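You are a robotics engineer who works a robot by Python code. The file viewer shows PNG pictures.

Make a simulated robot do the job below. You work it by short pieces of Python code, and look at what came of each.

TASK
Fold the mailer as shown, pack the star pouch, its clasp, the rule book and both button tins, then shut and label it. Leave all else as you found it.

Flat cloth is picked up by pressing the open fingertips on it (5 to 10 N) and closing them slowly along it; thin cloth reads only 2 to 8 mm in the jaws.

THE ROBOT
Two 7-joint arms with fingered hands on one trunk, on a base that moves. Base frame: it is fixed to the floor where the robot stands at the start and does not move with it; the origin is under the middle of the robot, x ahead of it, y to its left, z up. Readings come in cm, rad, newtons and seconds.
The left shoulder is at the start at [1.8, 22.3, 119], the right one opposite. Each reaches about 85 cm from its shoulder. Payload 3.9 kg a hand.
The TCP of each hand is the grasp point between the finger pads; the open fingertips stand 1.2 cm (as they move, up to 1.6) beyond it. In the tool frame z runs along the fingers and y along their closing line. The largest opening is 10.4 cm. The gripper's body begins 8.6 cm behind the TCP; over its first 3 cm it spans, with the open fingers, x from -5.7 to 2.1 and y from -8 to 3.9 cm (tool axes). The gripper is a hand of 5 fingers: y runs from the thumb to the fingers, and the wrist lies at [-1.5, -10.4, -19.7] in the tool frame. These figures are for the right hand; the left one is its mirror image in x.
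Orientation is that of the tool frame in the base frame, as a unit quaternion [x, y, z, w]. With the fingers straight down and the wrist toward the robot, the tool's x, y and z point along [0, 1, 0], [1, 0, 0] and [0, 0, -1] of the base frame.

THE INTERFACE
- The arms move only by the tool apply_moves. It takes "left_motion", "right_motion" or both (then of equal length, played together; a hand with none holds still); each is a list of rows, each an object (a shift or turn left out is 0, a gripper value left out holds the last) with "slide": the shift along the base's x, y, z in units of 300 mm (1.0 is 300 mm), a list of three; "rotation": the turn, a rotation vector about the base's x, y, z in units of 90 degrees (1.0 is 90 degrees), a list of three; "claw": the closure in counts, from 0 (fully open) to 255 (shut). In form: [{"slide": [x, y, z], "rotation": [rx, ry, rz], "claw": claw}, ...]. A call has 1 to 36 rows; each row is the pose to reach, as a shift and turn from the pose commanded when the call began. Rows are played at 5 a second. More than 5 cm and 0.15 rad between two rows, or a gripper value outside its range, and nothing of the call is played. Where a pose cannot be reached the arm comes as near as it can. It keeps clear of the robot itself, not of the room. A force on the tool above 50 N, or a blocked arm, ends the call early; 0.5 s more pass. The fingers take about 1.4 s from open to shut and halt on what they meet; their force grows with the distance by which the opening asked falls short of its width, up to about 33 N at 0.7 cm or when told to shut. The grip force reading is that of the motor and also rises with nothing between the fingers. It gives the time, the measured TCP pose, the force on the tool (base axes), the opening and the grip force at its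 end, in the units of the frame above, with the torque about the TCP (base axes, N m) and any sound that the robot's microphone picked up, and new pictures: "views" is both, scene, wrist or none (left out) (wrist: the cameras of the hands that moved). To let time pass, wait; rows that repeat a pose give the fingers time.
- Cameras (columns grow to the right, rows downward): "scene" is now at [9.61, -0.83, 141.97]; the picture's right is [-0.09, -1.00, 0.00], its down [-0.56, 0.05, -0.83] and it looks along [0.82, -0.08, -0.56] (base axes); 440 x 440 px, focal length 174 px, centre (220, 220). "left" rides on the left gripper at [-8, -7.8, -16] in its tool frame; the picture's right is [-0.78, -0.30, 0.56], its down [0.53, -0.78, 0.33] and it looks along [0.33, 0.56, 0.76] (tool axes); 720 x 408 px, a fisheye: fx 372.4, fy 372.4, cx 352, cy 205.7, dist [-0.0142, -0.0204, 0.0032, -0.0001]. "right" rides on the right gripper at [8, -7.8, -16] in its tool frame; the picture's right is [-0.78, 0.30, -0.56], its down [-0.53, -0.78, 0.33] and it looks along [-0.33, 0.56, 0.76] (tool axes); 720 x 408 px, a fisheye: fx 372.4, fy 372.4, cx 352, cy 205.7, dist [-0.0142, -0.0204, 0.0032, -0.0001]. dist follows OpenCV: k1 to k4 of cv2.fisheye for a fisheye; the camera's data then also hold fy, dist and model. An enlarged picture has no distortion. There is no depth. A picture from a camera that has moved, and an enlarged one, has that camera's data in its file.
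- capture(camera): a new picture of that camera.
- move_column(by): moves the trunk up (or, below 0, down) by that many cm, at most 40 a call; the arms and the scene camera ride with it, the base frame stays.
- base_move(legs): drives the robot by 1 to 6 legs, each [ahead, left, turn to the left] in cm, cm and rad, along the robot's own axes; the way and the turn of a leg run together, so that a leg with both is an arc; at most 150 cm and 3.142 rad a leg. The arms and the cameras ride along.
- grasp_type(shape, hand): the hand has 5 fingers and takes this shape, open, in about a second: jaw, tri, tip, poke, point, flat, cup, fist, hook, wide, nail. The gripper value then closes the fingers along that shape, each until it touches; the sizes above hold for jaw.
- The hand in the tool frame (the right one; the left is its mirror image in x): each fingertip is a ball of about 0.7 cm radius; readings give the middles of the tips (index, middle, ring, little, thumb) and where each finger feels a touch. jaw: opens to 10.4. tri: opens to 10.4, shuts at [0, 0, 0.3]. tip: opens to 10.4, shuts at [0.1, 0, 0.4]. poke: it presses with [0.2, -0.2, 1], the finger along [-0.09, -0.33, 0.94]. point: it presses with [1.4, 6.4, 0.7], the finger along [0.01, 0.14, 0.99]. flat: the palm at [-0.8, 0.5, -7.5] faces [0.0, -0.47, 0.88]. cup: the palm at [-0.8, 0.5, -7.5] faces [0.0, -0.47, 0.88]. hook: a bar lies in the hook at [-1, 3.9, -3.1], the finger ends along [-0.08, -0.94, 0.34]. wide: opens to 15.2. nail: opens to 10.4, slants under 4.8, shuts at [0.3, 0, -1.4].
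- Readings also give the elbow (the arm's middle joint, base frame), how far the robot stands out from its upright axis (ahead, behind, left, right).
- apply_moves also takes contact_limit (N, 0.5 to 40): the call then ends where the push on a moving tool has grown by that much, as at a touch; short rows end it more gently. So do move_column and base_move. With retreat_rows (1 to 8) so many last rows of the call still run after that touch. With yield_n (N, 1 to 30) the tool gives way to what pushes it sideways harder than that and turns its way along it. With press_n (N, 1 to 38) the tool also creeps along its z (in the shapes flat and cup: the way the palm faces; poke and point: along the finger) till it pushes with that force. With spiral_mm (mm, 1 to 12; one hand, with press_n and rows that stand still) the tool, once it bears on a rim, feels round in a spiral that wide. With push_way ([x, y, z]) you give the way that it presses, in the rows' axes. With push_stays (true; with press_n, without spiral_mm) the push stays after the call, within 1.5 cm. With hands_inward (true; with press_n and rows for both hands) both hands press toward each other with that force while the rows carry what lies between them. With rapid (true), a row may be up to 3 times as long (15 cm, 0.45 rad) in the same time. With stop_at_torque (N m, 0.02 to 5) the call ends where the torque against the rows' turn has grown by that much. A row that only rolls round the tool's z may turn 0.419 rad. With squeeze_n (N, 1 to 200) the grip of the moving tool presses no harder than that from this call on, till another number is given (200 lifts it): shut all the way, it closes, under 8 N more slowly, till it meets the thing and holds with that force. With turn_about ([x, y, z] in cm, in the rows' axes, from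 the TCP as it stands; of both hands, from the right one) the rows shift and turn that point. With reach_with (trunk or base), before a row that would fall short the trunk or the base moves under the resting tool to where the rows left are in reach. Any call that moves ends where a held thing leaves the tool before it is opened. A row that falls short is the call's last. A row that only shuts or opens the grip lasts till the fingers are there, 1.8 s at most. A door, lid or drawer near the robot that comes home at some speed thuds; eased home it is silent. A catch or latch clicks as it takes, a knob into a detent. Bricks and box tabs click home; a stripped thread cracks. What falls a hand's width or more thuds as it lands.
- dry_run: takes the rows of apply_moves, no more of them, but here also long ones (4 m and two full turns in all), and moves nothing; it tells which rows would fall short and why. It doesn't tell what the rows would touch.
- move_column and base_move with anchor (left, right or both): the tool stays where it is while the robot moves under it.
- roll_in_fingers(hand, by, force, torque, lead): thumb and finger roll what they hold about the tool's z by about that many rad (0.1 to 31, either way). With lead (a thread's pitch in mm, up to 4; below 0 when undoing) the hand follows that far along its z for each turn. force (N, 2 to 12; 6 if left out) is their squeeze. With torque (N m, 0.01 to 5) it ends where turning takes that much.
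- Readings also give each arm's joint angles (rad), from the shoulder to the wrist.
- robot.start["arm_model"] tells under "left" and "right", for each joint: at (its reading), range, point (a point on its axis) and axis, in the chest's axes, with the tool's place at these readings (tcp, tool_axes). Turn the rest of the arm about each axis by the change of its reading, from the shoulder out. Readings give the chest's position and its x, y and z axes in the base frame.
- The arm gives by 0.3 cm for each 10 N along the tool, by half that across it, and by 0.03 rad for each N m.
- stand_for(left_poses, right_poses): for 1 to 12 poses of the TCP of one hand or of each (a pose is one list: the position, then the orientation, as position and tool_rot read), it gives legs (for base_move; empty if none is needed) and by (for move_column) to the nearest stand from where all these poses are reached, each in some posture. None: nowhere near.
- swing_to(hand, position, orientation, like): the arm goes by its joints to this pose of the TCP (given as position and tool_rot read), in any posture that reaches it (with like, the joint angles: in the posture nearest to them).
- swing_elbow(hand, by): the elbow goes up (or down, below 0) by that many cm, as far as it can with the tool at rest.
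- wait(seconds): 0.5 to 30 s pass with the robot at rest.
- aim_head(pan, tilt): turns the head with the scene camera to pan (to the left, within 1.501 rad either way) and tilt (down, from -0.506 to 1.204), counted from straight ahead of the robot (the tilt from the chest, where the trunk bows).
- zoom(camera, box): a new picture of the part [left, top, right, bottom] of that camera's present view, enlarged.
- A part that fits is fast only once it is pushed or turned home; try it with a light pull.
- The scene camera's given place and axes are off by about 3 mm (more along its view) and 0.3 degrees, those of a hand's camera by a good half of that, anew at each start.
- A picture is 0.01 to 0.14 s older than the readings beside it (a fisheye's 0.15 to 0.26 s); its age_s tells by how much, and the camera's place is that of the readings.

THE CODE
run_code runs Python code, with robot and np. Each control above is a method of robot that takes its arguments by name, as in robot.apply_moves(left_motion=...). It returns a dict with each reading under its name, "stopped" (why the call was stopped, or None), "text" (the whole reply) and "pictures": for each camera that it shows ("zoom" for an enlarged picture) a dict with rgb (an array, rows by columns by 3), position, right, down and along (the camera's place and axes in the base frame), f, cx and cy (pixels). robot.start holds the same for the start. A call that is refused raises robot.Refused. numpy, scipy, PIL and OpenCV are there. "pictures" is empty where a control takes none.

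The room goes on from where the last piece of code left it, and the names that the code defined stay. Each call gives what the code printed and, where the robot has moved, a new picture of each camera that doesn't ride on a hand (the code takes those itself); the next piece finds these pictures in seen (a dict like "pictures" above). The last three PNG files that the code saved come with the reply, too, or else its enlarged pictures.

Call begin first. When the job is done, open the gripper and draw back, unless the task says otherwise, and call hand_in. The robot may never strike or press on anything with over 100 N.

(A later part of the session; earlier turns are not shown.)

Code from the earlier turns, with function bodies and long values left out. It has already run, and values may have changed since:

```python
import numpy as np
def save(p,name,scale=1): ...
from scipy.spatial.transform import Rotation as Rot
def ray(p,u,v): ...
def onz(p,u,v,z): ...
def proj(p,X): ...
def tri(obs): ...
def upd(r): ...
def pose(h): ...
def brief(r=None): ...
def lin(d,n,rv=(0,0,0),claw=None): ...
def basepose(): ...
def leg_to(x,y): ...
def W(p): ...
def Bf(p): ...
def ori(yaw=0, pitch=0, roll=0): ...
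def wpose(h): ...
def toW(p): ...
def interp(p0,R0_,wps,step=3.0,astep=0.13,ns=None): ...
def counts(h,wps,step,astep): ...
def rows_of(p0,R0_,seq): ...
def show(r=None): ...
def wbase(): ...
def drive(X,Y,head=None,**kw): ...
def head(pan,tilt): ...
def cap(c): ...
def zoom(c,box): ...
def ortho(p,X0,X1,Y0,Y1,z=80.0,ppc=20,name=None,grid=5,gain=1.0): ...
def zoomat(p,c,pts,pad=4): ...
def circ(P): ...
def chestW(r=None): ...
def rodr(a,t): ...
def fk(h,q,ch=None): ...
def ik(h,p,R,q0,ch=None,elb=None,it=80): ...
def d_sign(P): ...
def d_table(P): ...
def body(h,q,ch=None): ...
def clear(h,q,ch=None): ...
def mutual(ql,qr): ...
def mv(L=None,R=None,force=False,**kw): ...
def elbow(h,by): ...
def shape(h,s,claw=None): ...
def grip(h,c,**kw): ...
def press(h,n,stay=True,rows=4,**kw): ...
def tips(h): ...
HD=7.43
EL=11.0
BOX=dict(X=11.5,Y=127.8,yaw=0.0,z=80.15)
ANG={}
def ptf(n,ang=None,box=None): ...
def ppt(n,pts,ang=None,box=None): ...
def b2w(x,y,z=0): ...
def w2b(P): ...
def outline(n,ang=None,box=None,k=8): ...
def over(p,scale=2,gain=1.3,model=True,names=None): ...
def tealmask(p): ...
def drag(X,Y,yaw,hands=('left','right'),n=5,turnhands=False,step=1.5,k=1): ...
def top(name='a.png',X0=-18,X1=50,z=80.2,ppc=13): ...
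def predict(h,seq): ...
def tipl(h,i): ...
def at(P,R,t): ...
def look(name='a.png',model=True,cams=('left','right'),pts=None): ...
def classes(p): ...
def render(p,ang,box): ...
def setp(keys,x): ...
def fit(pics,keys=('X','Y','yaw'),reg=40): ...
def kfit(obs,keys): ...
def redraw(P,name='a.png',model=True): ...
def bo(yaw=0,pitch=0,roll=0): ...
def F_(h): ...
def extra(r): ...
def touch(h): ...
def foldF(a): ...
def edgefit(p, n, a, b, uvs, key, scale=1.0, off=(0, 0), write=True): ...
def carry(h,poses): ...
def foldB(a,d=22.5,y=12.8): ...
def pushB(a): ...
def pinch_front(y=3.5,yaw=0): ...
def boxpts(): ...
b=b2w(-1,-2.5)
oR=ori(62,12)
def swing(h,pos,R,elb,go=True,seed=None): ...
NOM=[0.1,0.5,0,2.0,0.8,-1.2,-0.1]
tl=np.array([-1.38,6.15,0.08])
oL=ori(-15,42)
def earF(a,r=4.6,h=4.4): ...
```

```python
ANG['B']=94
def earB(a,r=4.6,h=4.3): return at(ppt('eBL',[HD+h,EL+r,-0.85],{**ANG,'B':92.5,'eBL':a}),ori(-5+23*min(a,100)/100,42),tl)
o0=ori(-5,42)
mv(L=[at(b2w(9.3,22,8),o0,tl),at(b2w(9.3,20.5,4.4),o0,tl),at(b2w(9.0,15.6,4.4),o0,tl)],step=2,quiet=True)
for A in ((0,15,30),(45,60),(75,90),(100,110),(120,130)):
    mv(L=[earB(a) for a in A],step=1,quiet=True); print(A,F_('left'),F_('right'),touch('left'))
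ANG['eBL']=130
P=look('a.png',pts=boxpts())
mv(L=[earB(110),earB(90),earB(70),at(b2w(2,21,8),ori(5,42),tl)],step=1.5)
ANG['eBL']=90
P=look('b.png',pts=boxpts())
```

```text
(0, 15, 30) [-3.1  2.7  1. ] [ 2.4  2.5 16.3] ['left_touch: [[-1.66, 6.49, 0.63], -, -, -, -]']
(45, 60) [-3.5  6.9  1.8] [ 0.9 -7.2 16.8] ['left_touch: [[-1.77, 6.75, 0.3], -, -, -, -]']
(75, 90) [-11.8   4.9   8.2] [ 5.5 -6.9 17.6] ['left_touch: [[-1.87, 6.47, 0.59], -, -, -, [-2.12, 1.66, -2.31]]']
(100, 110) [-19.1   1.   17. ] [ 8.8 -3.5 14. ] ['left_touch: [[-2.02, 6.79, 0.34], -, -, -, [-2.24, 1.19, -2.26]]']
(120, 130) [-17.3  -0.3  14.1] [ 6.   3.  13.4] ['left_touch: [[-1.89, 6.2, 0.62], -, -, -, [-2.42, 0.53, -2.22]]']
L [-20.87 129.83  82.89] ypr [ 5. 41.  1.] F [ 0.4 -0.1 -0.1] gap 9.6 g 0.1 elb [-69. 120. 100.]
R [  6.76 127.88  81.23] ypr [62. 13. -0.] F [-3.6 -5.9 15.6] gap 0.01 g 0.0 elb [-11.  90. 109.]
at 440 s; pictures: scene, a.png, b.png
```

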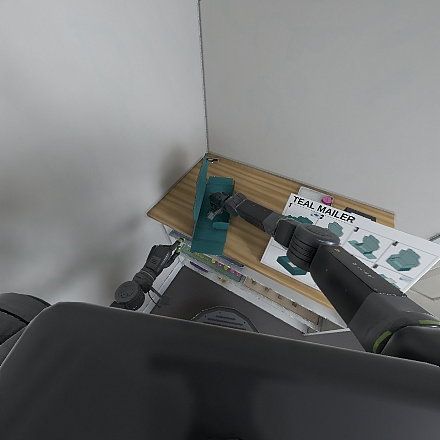

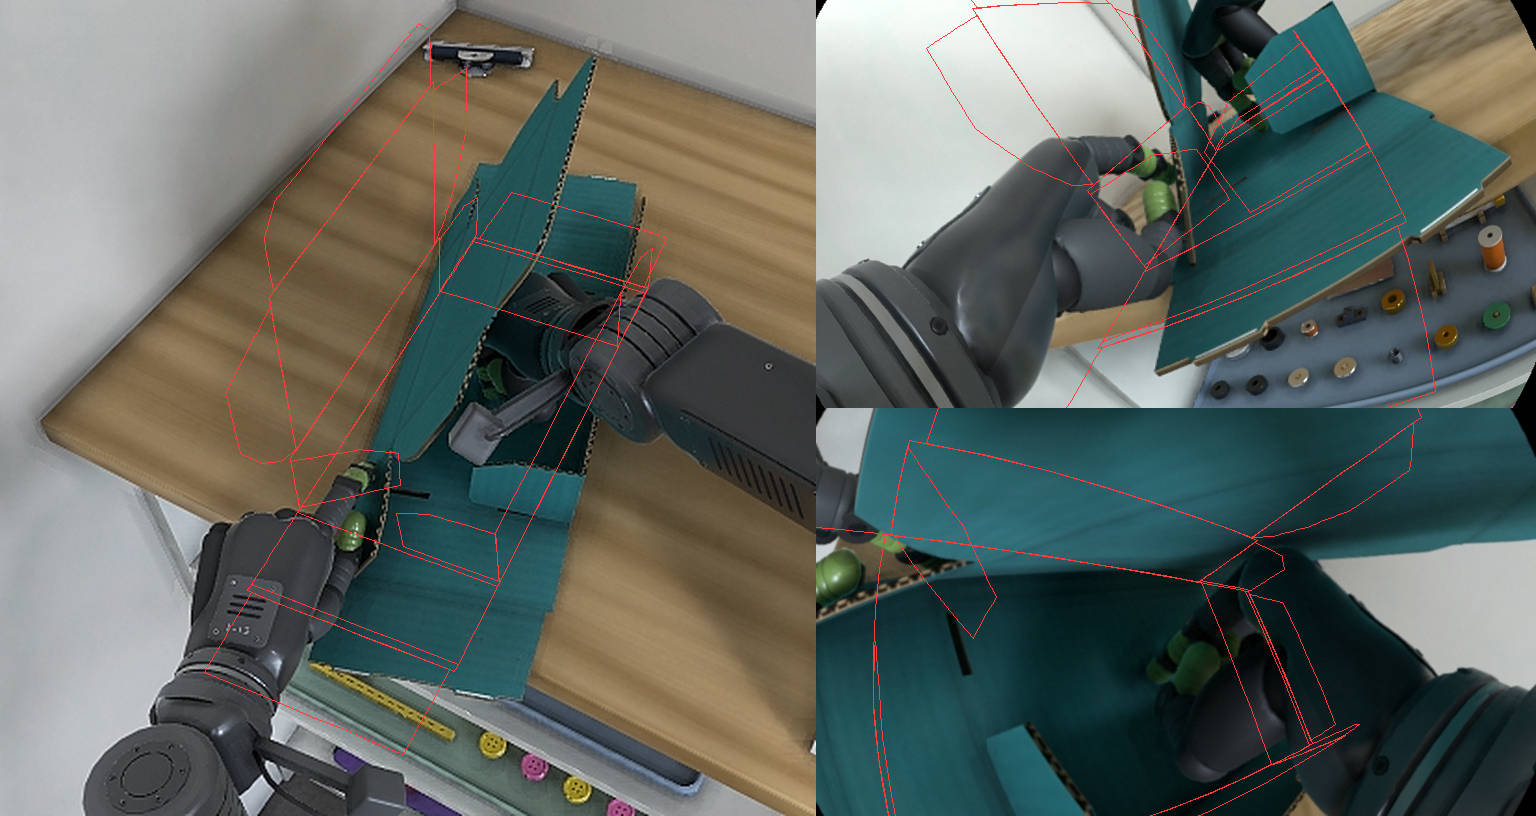

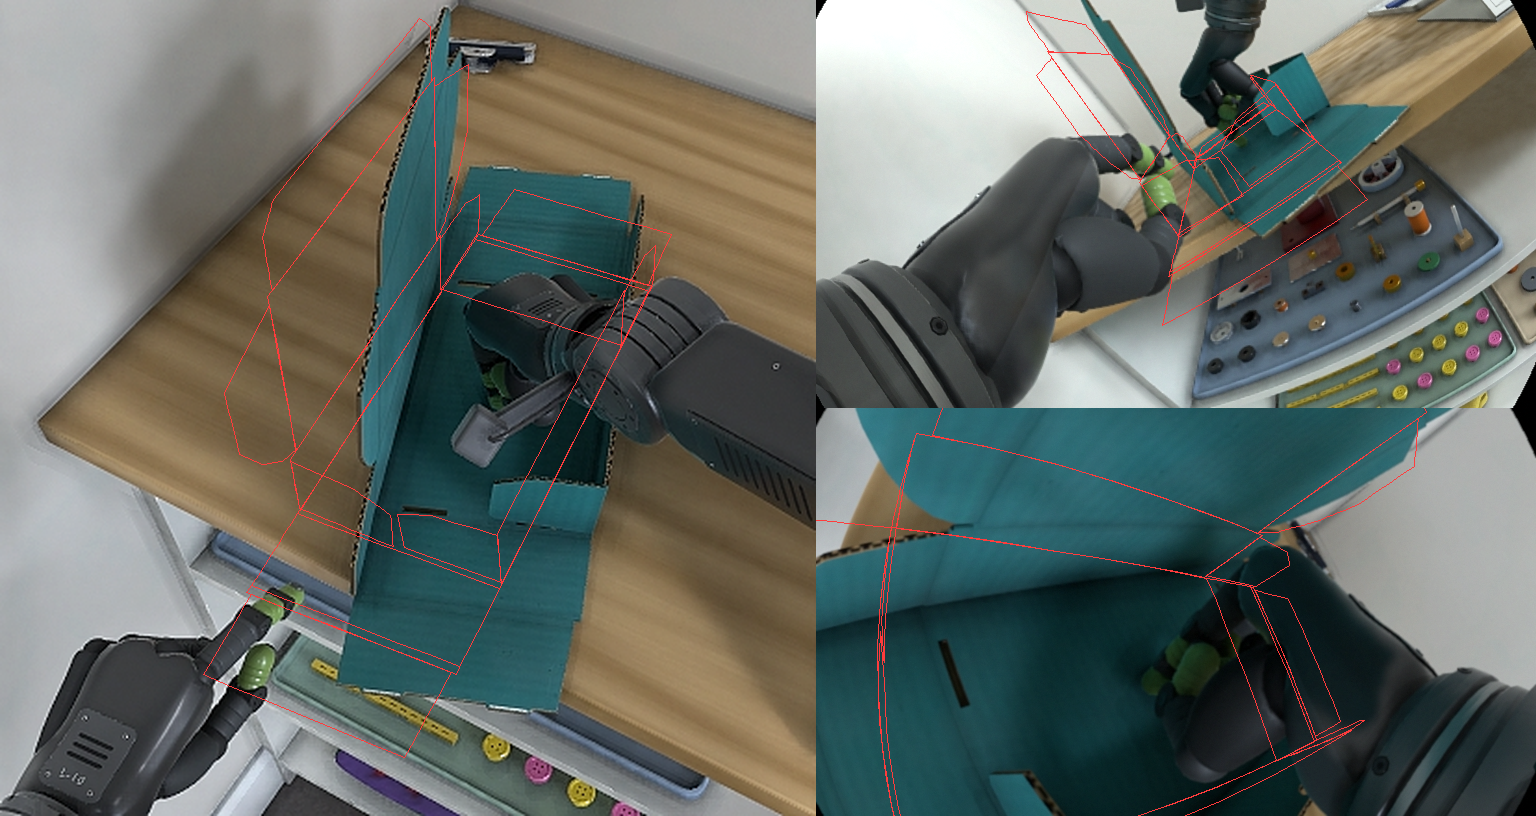

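```python
ANG.update(eBL=0,B=97);BOX.update(X=5.3,Y=127.5,yaw=113)
fit(P.values(),('X','Y','yaw','B'));fit(P.values(),('X','Y','yaw','B','lid'));redraw(P)
Z=zoomat(P['scene'] if False else cap('scene'),'scene',[b2w(x,y,z) for x in(-8,9) for y in(6,20) for z in(0,7)]); over(Z,2,1.4,False).save('b.png')
```

```text
fit {'X': 8.0, 'Y': 128.0, 'yaw': 111.0, 'B': 97.4} 13857
fit {'X': 7.9, 'Y': 128.0, 'yaw': 111.2, 'B': 97.0, 'lid': 0.7} 18626
at 440 s; pictures: a.png, b.png
```

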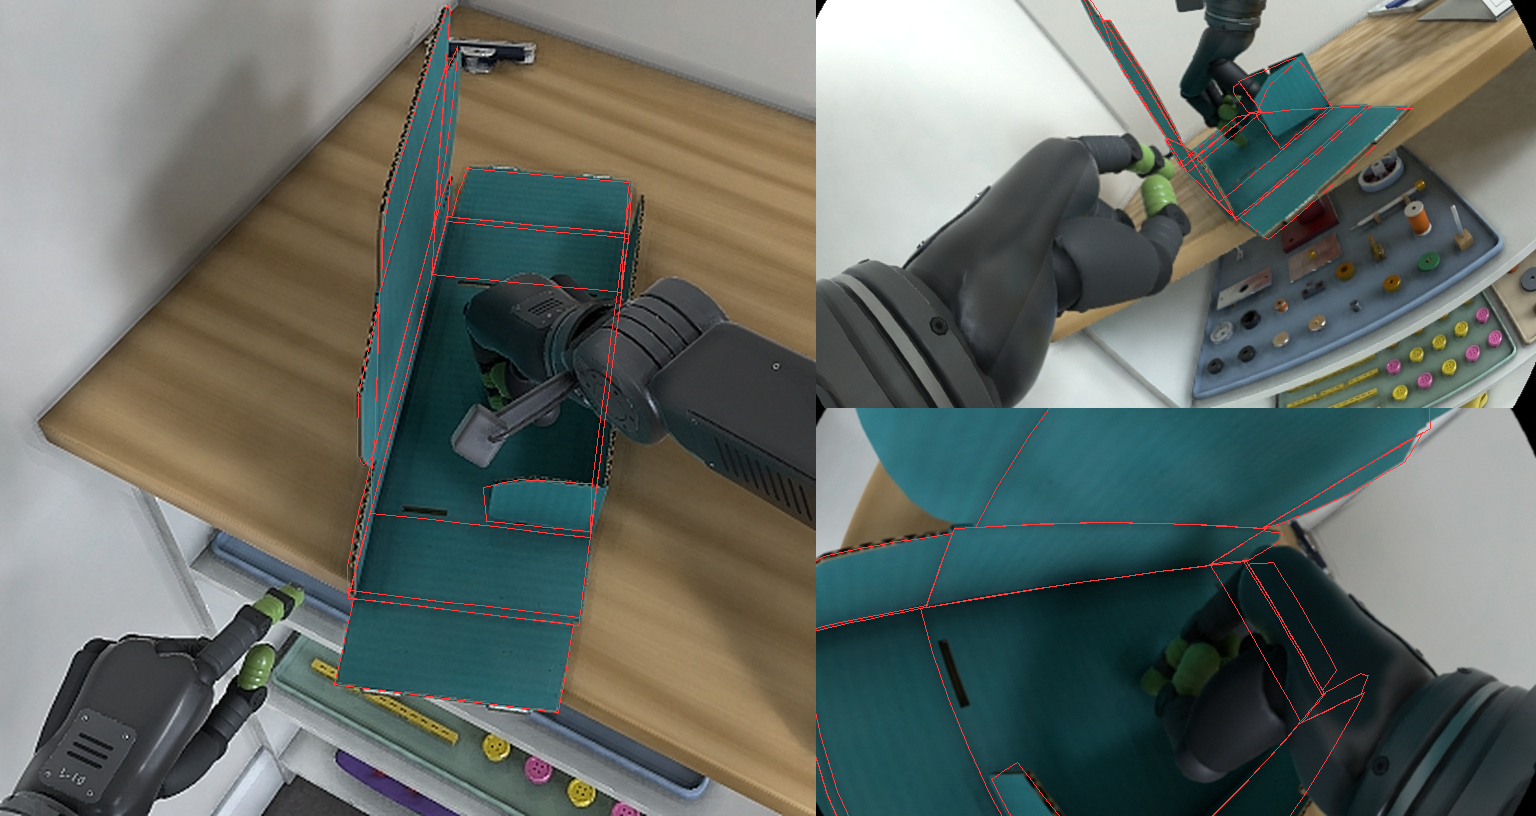

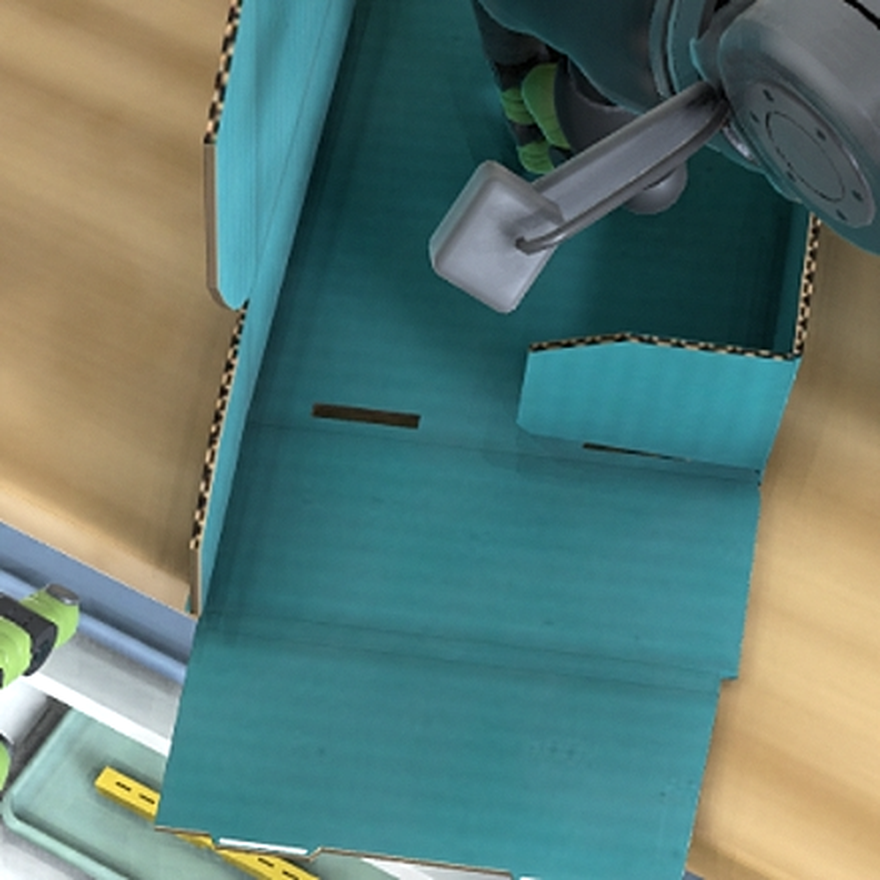

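```python
def guard(h,lim):
    f=np.linalg.norm(F_(h))
    if f>lim: raise RuntimeError('force %.1f on %s'%(f,h))
press('right',5,rows=5)
print('holder',w2b(tips('right')[0]))
oL=ori(12,42)
mv(L=[at(b2w(4.3,24,12),oL,tl)],quiet=True)
mv(L=[at(b2w(4.3,12.5,12),oL,tl)],step=1.5,contact_limit=3,quiet=True)
P=look(pts=boxpts())
```

```text
L [-20.71 129.8   82.71] ypr [ 5. 41.  1.] F [ 0.2 -0.6 -0.2] gap 9.6 g 0.0 elb [-69. 120. 100.]
R [  6.83 128.    81.26] ypr [62. 12. -0.] F [1.8 1.4 3.9] gap 0.01 g 0.0 elb [-11.  89. 109.]
holder [1.17 0.09 0.75]
at 448 s; pictures: scene, a.png
```

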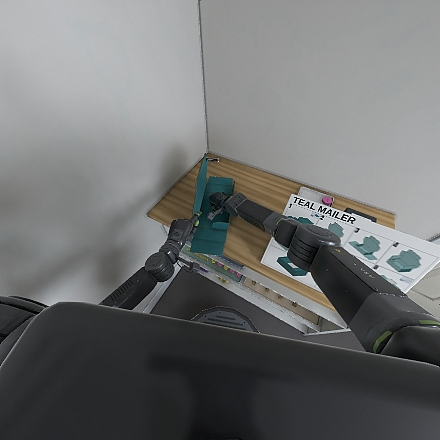

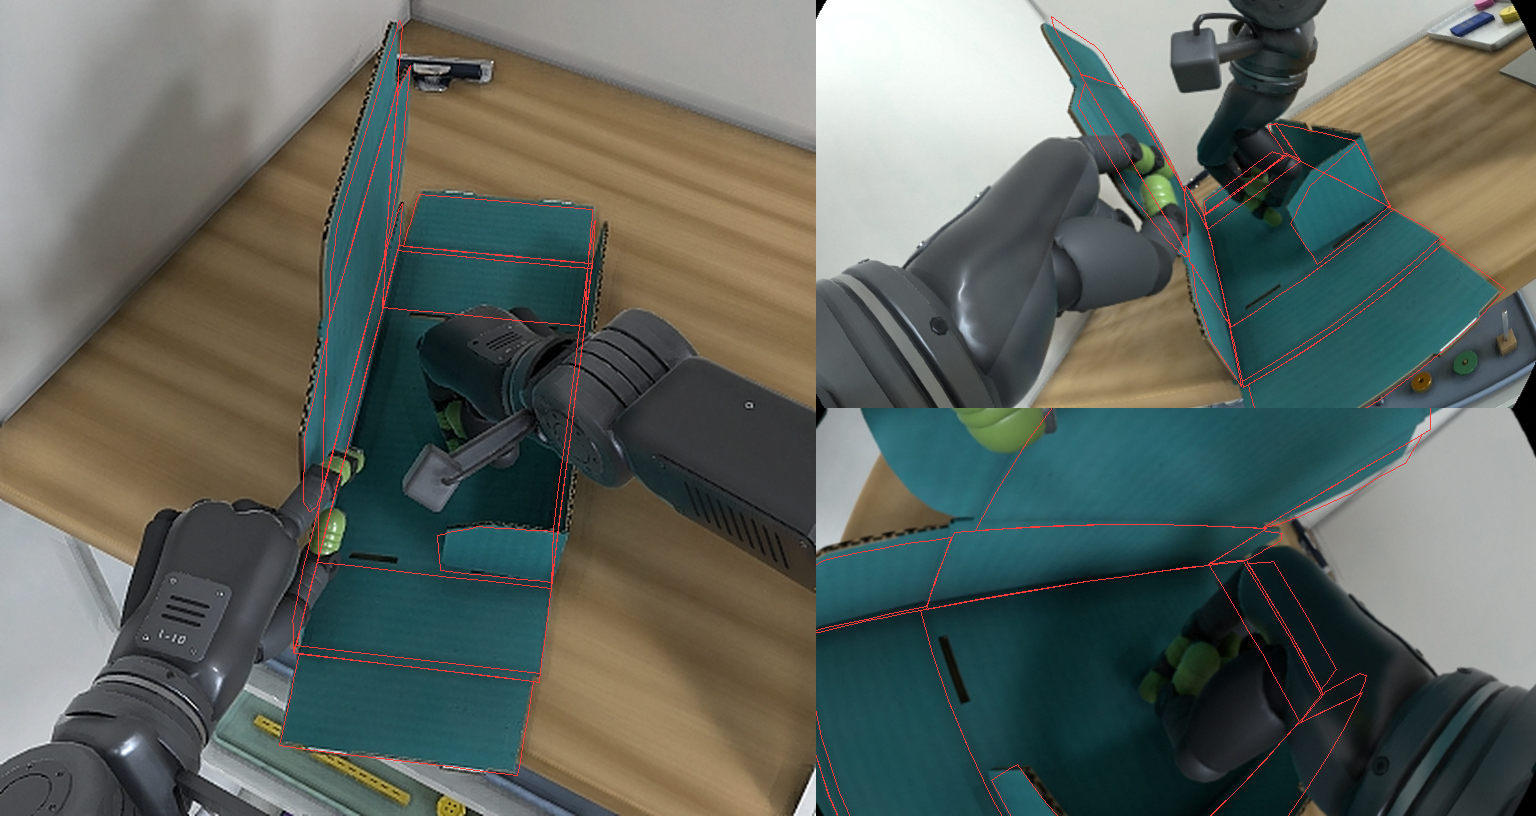

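```python
c=tips('right')[0];t0=b2w(4.3,12.5,12)
wp=[]
for d in (8,16,24):
    Q=Rot.from_euler('z',-d,degrees=True); v=Q.apply(t0-c)+c
    wp.append(at(v,ori(12-d*0.3,42),tl))
for w in wp:
    mv(L=[w],step=1,quiet=True); print(F_('left'),F_('right'),touch('left')); guard('left',6)
P=look(pts=boxpts())
BOX.update(yaw=100);ANG['B']=88
fit(P.values(),('X','Y','yaw','B'));redraw(P)
```

```text
[0.5 0.5 0. ] [-1.  -1.3  5.1] []
[ 0.5 -0.2  0. ] [-0.  -0.1  4.6] []
[-0.3 -1.1  0. ] [-1.6 -1.3  5.2] ['left_touch: [-, -, -, -, [-1.0, 1.57, -2.71]]']
fit {'X': 8.2, 'Y': 127.7, 'yaw': 109.2, 'B': 75.5} 9984
at 452 s; pictures: scene, a.png
```

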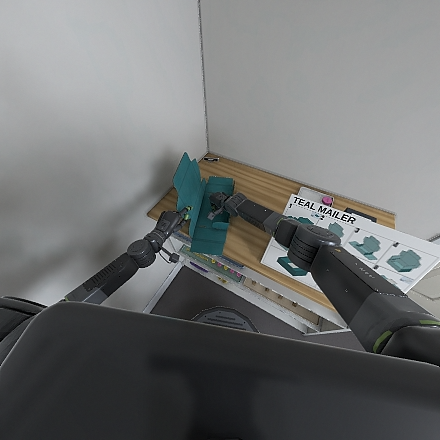

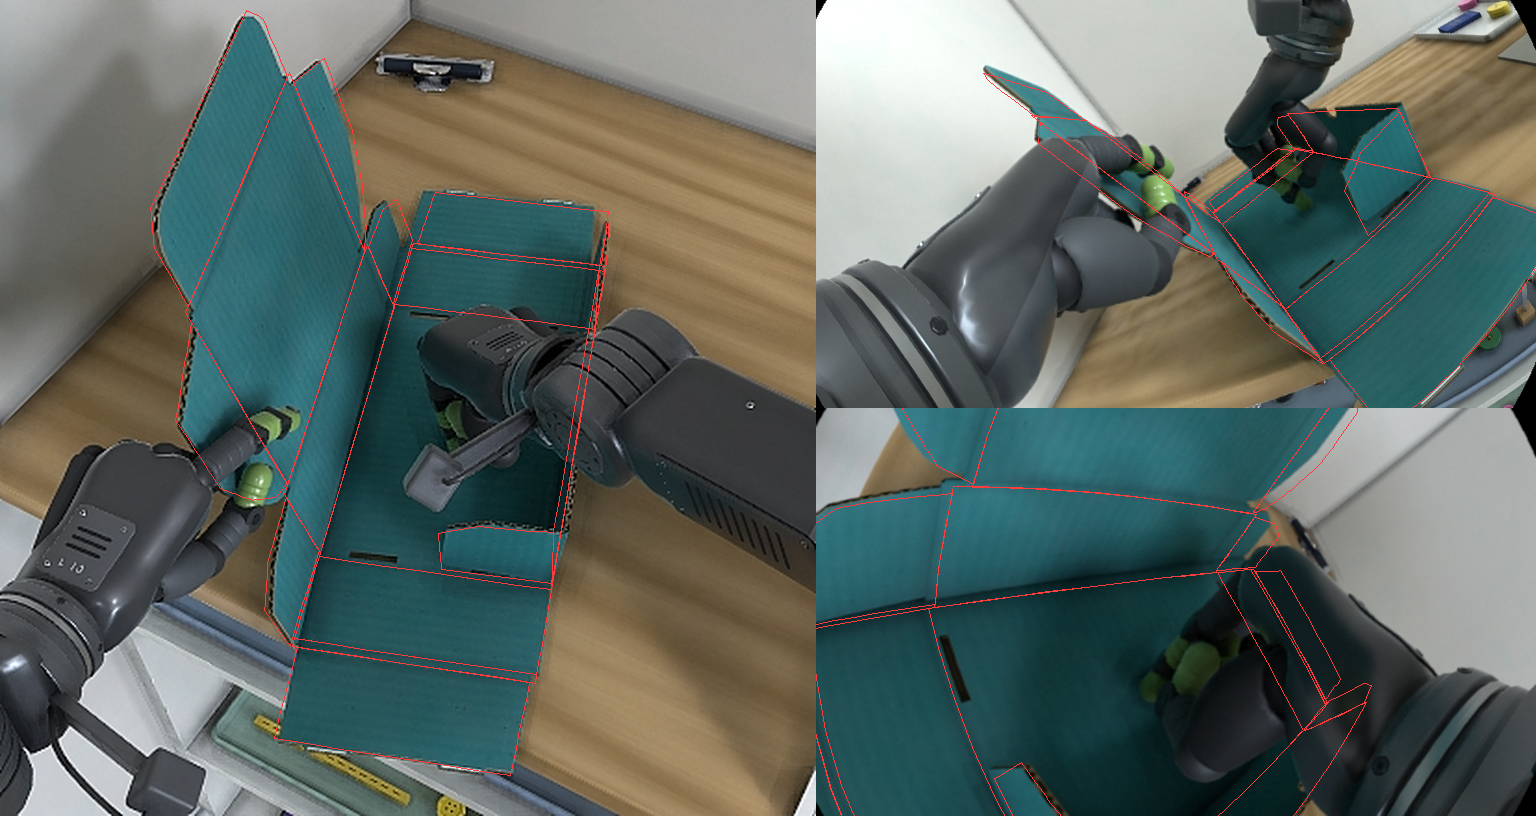

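```python
BOX.update(X=7.9,Y=128.0,yaw=111)
press('right',12,rows=4)
print(w2b(tips('left')[0]))
def pullB(a): return at(ppt('lid',[HD+12.5,12.2,1.0+1.3*np.cos(np.radians(a))],{'B':a}),ori(8,42),tl)
for a in (68,60,54):
    mv(L=[pullB(a)],step=1,quiet=True); print(a,F_('left'),F_('right'),touch('left')); guard('left',6)
P=look('a.png',pts=boxpts());ANG['B']=60;fit([P['scene']],('B','lid'));redraw(P,'a.png')
mv(L=[pullB(70),pullB(85),pullB(100)],step=1.5,quiet=True)
mv(L=[at(b2w(4.3,22,12),oL,tl)],quiet=True)
P=look('b.png',pts=boxpts());ANG.update(B=90,lid=0);fit([P['scene'],P['left']],('B','lid'));redraw(P,'b.png')
```

```text
L [ -9.07 133.17  88.  ] ypr [ 4. 42. -0.] F [-0.  -0.9  0.4] gap 0.0 g 0.0 elb [-60. 136. 102.]
R [  6.81 127.96  81.18] ypr [62. 12. -0.] F [-1.2 -1.9 11.8] gap 0.01 g 0.0 elb [-12.  89. 109.]
[ 8.2   9.93 12.12]
68 [-0.7 -0.5 -1. ] [ 1.1 -0.6 13.2] []
60 [-0.4 -0.1  0.1] [ 2.3 -0.  13.5] ['left_touch: [-, -, -, -, [-1.44, 3.42, -2.1]]']
54 [ 0.4 -1.6 -0.2] [ 1.1  0.3 12. ] ['left_touch: [-, -, -, -, [-1.31, 3.59, -2.03]]']
fit {'B': 64.2, 'lid': -4.9} 477
fit {'B': 78.6, 'lid': -4.4} 1822
at 460 s; pictures: scene, a.png, b.png
```

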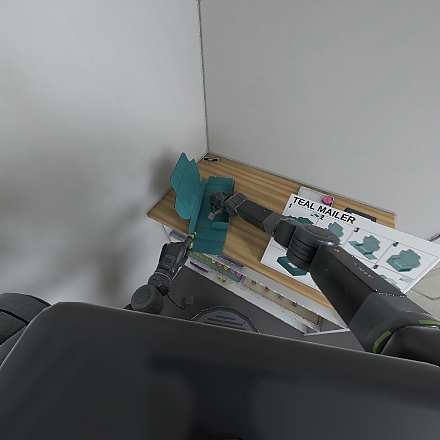

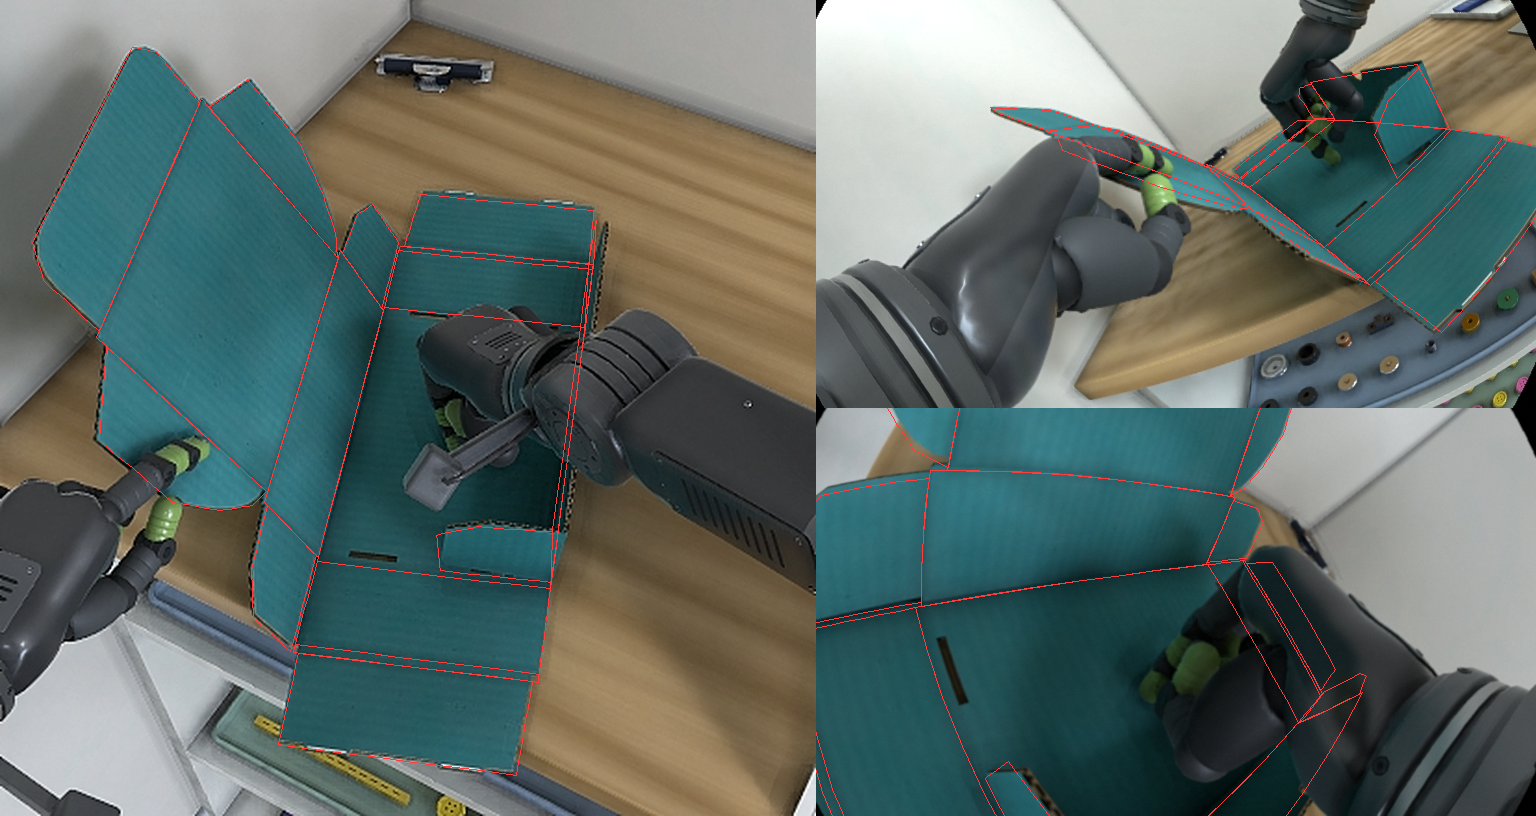

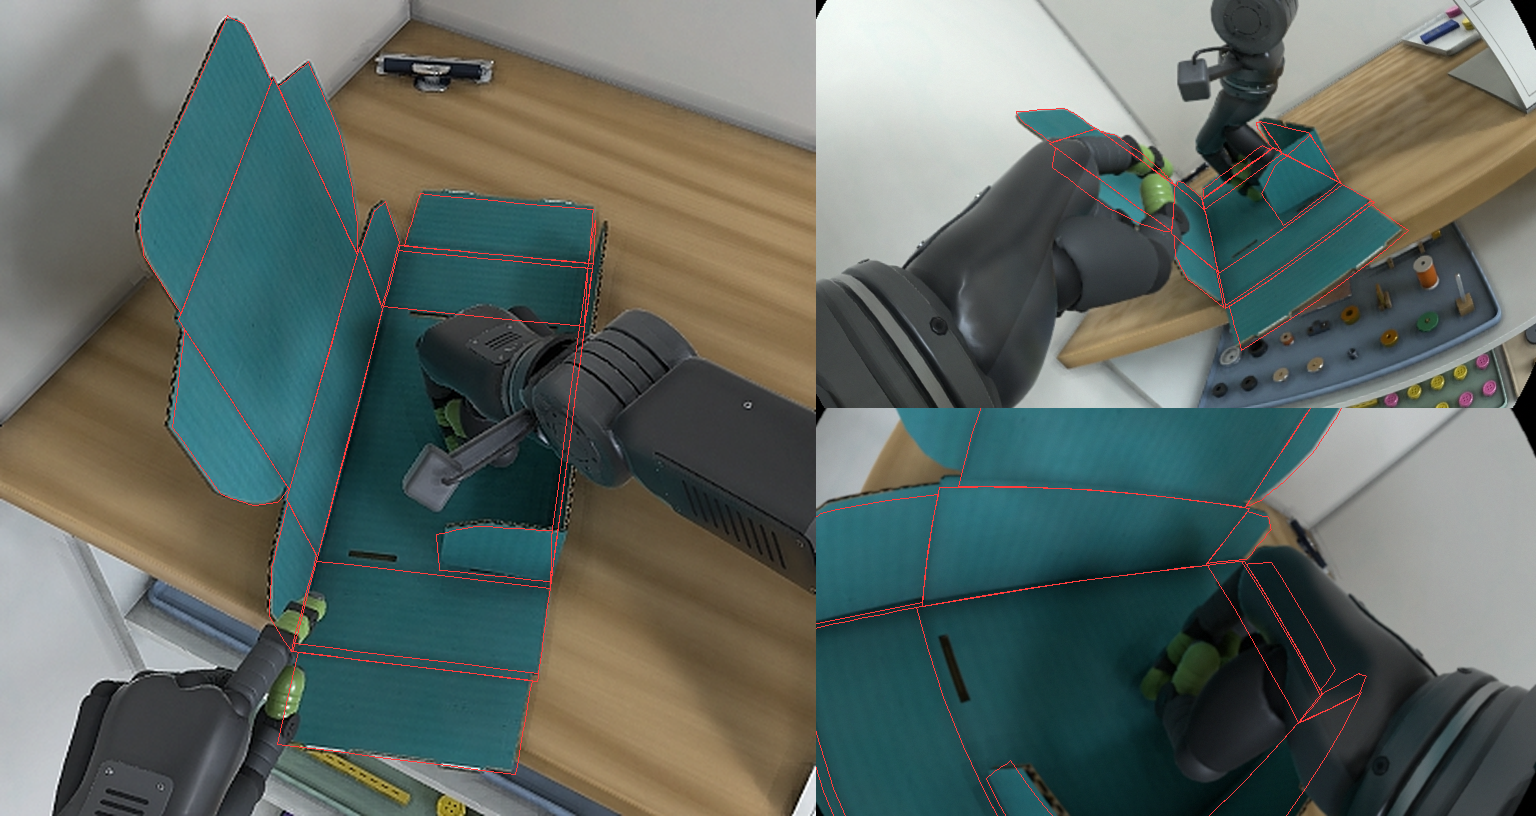

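```python
mv(L=[([-22,138,92],ori(-10,40))],quiet=True)
shape('left','poke')
def repose(path,y=3.5,yawoff=0):
    q,R=wpose('right')
    mv(R=[(np.r_[q[:2],max(q[2],92)],None),(b2w(-HD,y,12),bo(yawoff,0))],quiet=True)
    shape('right','tri',150)
    pinch_front(y,yawoff)
    mv(R=carry('right',path),step=1.5,astep=0.06)
    BOX.update(X=path[-1][0],Y=path[-1][1],yaw=path[-1][2])
    grip('right',160)
    q,R=wpose('right')
    mv(R=[(q+[0,0,8],None),(q+[-3,0,10],ori(60,10))],quiet=True)
    grip('right',0);shape('right','poke')
mv(R=[(wpose('right')[0]+[0,0,11],None),(b2w(-HD,6,12),bo(-10,0))],dry=True)
```

```text
pred right (2.6, 'fore-sign') err 0.0 elb [ -5.  82. 116.] [ 1.2   0.19 -1.39  1.01  1.64 -0.96 -0.77]
mutual (31.1, 'Lhand-Rhand')
every row is in reach
right fingertips at the last pose, as now bent (base frame): [[112.3, 36.0, 91.5], [113.3, 35.1, 96.1], [113.9, 33.6, 96.9], [114.4, 32.5, 97.6], [112.6, 36.4, 95.5]]
at 463 s; pictures: scene
```

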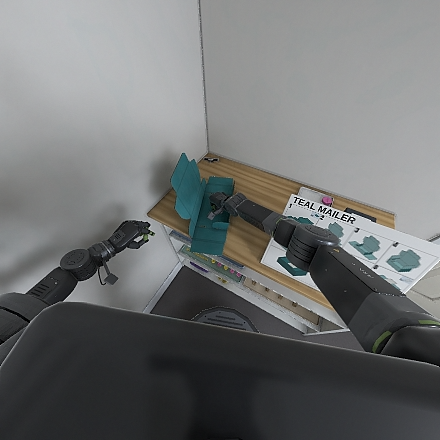

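```python
repose([(5,127,100),(3.5,124.5,90)],y=6.5,yawoff=-12)
P=look(pts=boxpts())
BOX['yaw']=85
fit(P.values(),('X','Y','yaw','B'));redraw(P)
```

```text
near: right (2.4, 'fore-sign')
right gap 4.31 g 0.1
  near: right (2.2, 'fore-sign')
pred right (-0.4, 'fore-sign') err 0.0 elb [ -8.  84. 112.] [ 1.06  0.12 -1.36  0.85  1.59 -0.86 -0.88]
Traceback (most recent call last):
  File "code79", line 2, in <module>
    repose([(5,127,100),(3.5,124.5,90)],y=6.5,yawoff=-12)
    ~~~~~~^^^^^^^^^^^^^^^^^^^^^^^^^^^^^^^^^^^^^^^^^^^^^^^
  File "code78", line 8, in repose
    pinch_front(y,yawoff)
    ~~~~~~~~~~~^^^^^^^^^^
  File "code67", line 8, in pinch_front
    mv(R=[(g+[0,0,7],bo(yaw,0))],quiet=True); mv(R=[(g,bo(yaw,0))],step=1.5,contact_limit=5,quiet=True)
                                              ~~^^^^^^^^^^^^^^^^^^^^^^^^^^^^^^^^^^^^^^^^^^^^^^^^^^^^^^^
  File "code22", line 40, in mv
    if not ok and not force and not kw.get('dry'): raise RuntimeError('clearance')
                                                   ^^^^^^^^^^^^^^^^^^^^^^^^^^^^^^^
RuntimeError: clearance
at 470 s; pictures: scene
```

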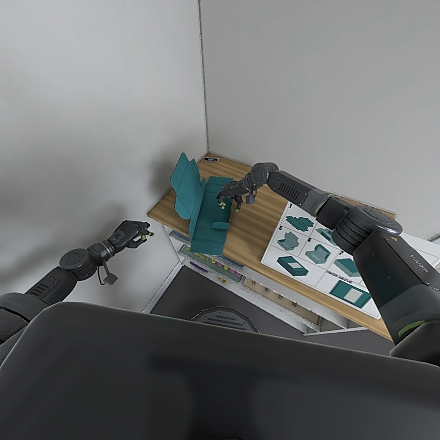

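```python
def pinch_front(y=3.5,yaw=0,roll=-15):
    g=b2w(-HD,y,3.9);o=bo(yaw,0,roll)
    mv(R=[(g+[0,0,7],o)],quiet=True); mv(R=[(g,o)],step=1.5,contact_limit=5,quiet=True)
    grip('right',255,squeeze_n=10)
def carry_front(path):
    mv(R=carry('right',path),step=1.5,astep=0.06)
    BOX.update(X=path[-1][0],Y=path[-1][1],yaw=path[-1][2])
    grip('right',160)
    q,R=wpose('right')
    mv(R=[(q+[0,0,8],None),(q+[-3,0,10],ori(60,10))],quiet=True)
    grip('right',0);shape('right','poke')
pinch_front(5.5,-12)
carry_front([(5,127,100),(3.5,124.5,90)])
P=look(pts=boxpts())
BOX['yaw']=85
fit(P.values(),('X','Y','yaw','B'));redraw(P)
```

```text
pred right (1.4, 'fore-sign') err 0.0 elb [ -7.  81. 112.] [ 1.07  0.21 -1.51  1.09  1.29 -0.63 -0.63]
  near: right (1.4, 'fore-sign')
right gap 0.0 g 9.5
L [-21.87 138.16  91.86] ypr [-10.  40.  -0.] F [-0.2  0.1 -0.5] gap 0.02 g 0.1 elb [-70. 136. 109.]
R [ -2.05 117.11  84.07] ypr [ 78.   0. -15.] F [0.4 0.2 0.5] gap 0.0 g 9.5 elb [ -8.  78. 108.]
right gap 3.8 g 0.0
right gap 9.53 g 0.0
fit {'X': 3.6, 'Y': 124.1, 'yaw': 87.4, 'B': 80.6} 948
at 489 s; pictures: scene, a.png
```

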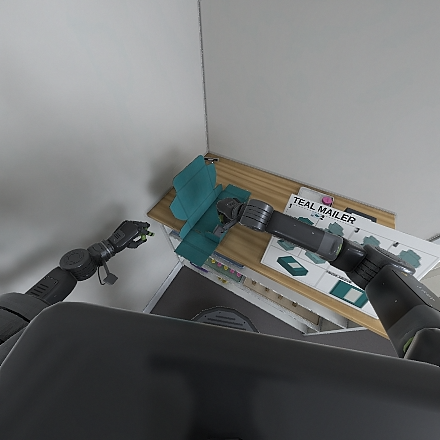

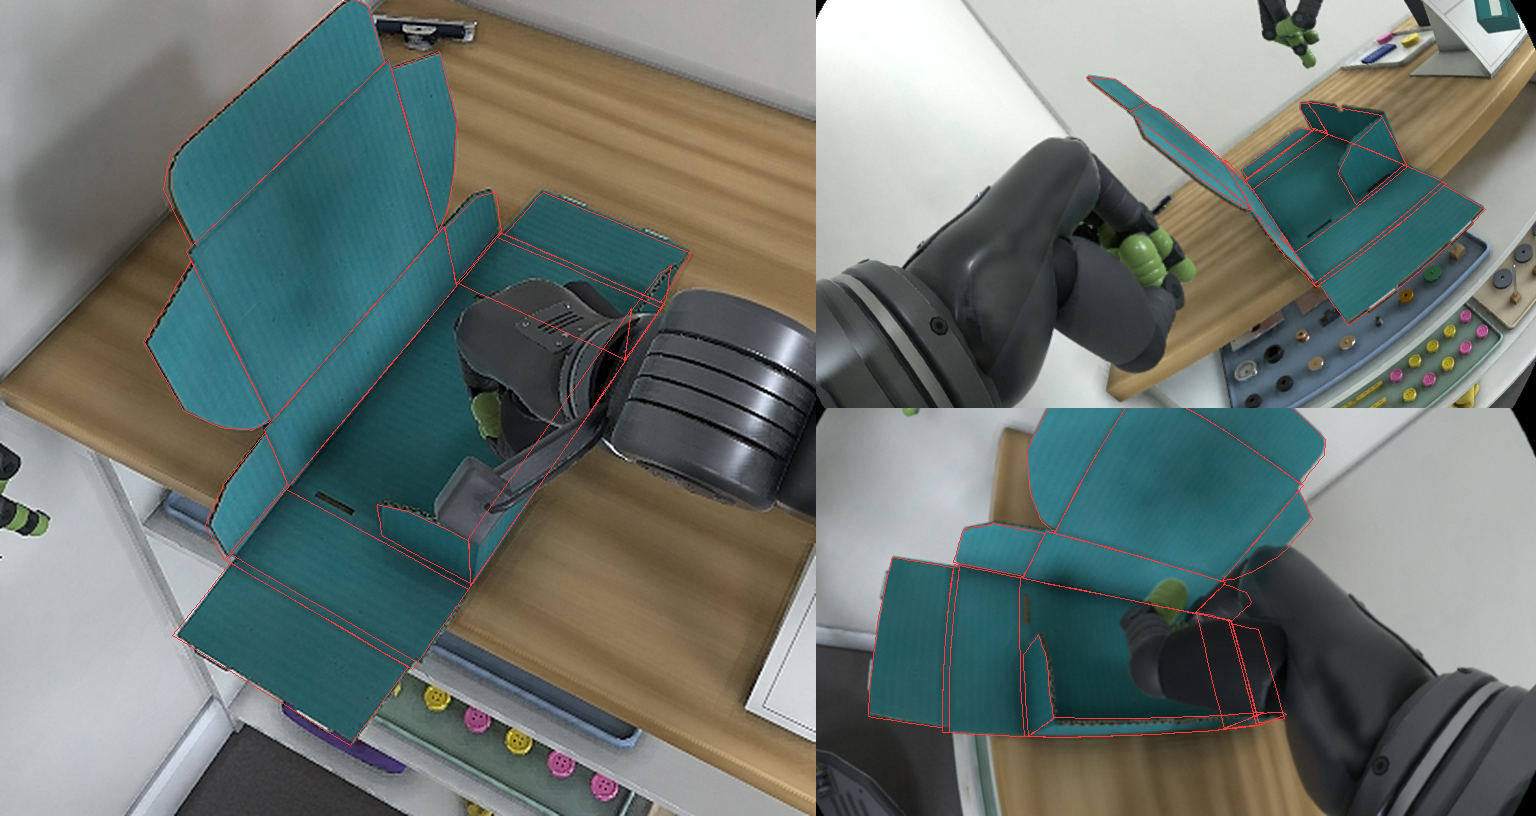

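```python
b=b2w(-1.2,3);oR=ori(72,6)
mv(R=[([b[0],b[1],90],oR),([b[0],b[1],81.9],oR)],quiet=True)
press('right',16,rows=5)
tl=np.array([-0.22,0.1,0.31])
def pushB(a): return at(ppt('B',[HD+5,3,-0.85],{'B':a}),ori(-45-(a-80)*0.2,48-(a-80)*0.25),tl)
mv(L=[at(b2w(14,20,6),ori(-30,48),tl),at(b2w(12,3,4.8),ori(-42,48),tl)],step=2)
def refold(amax):
    for A in ((80,90),(100,),(amax,)) if amax<=112 else ((80,90),(100,110),(amax,)):
        mv(L=[pushB(a) for a in A],step=0.8,quiet=True); print(A,F_('left'),F_('right'),touch('left')); guard('left',9)
    ANG['B']=amax-5;P=look('a.png',pts=boxpts());fit([P['scene'],P['left']],('B','lid'));redraw(P,'a.png')
    mv(L=[pushB(100),pushB(85),at(b2w(12,3,4.8),ori(-42,48),tl)],step=1.2,quiet=True)
    ANG['B']=86;P=look('b.png',pts=boxpts());fit([P['scene'],P['left']],('X','Y','yaw','B','lid'));redraw(P,'b.png');return P
P=refold(112)
```

```text
L [-21.86 138.15  91.83] ypr [-10.  40.  -0.] F [ 0.1 -0.7  0.7] gap 0.02 g 0.2 elb [-70. 136. 108.]
R [  0.75 123.08  81.32] ypr [72.  7. -0.] F [ 1.  -2.2 14.3] gap 0.01 g 0.0 elb [-10.  83. 107.]
pred left (-1.0, 'fore-lwall') err 0.0 elb [-35. 136. 105.] [ 0.71  0.4  -0.37  0.42  2.2  -1.32 -2.02]
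Traceback (most recent call last):
  File "code81", line 7, in <module>
    mv(L=[at(b2w(14,20,6),ori(-30,48),tl),at(b2w(12,3,4.8),ori(-42,48),tl)],step=2)
    ~~^^^^^^^^^^^^^^^^^^^^^^^^^^^^^^^^^^^^^^^^^^^^^^^^^^^^^^^^^^^^^^^^^^^^^^^^^^^^^
  File "code22", line 40, in mv
    if not ok and not force and not kw.get('dry'): raise RuntimeError('clearance')
                                                   ^^^^^^^^^^^^^^^^^^^^^^^^^^^^^^^
RuntimeError: clearance
at 492 s; pictures: scene
```

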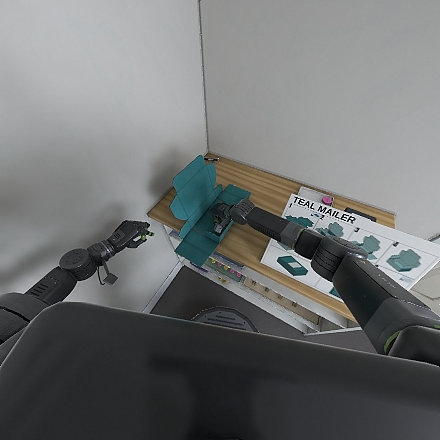

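```python
def pushB(a): return at(ppt('B',[HD+5,3,-0.85],{'B':a}),ori(-30-(a-80)*0.4,38-(a-80)*0.25),tl)
stand=lambda: at(b2w(11.3,3,4.8),ori(-27,38),tl)
mv(L=[at(b2w(13,20,6),ori(-15,40),tl),stand()],step=2)
def refold(amax):
    for A in ((80,90),(100,),(amax,)) if amax<=112 else ((80,90),(100,110),(amax,)):
        mv(L=[pushB(a) for a in A],step=0.8,quiet=True); print(A,F_('left'),F_('right'),touch('left')); guard('left',9)
    ANG['B']=amax-5;P=look('a.png',pts=boxpts());fit([P['scene'],P['left']],('B','lid'));redraw(P,'a.png')
    mv(L=[pushB(100),pushB(85),stand()],step=1.2,quiet=True);print(touch('left'))
    ANG['B']=86;P=look('b.png',pts=boxpts());fit([P['scene'],P['left']],('X','Y','yaw','B','lid'));redraw(P,'b.png');return P
P=refold(112)
```

```text
L [  0.85 135.7   85.25] ypr [-27.  38.  -0.] F [ 0.9  0.6 -0.2] gap 0.02 g 0.0 elb [-45. 138. 102.]
R [  0.87 123.34  81.21] ypr [72.  7. -0.] F [ 1.2  1.7 16.3] gap 0.01 g 0.1 elb [-10.  83. 107.]
(80, 90) [-0.7 -0.5  0.2] [ 0.5 -1.3 16.6] []
(100,) [0.2 0.9 0.5] [-1.7 -4.2 16.4] ['left_touch: [[-0.48, 0.33, 1.06], -, -, -, -]']
(112,) [0.4 2.3 0.8] [-2.3 -4.2 15.8] ['left_touch: [[-0.56, 0.32, 1.02], -, -, -, -]']
fit {'B': 112.7, 'lid': -0.6} 1890
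[]
fit {'X': 3.9, 'Y': 124.5, 'yaw': 87.8, 'B': 87.1, 'lid': 3.2} 5174
at 501 s; pictures: scene, a.png, b.png
```

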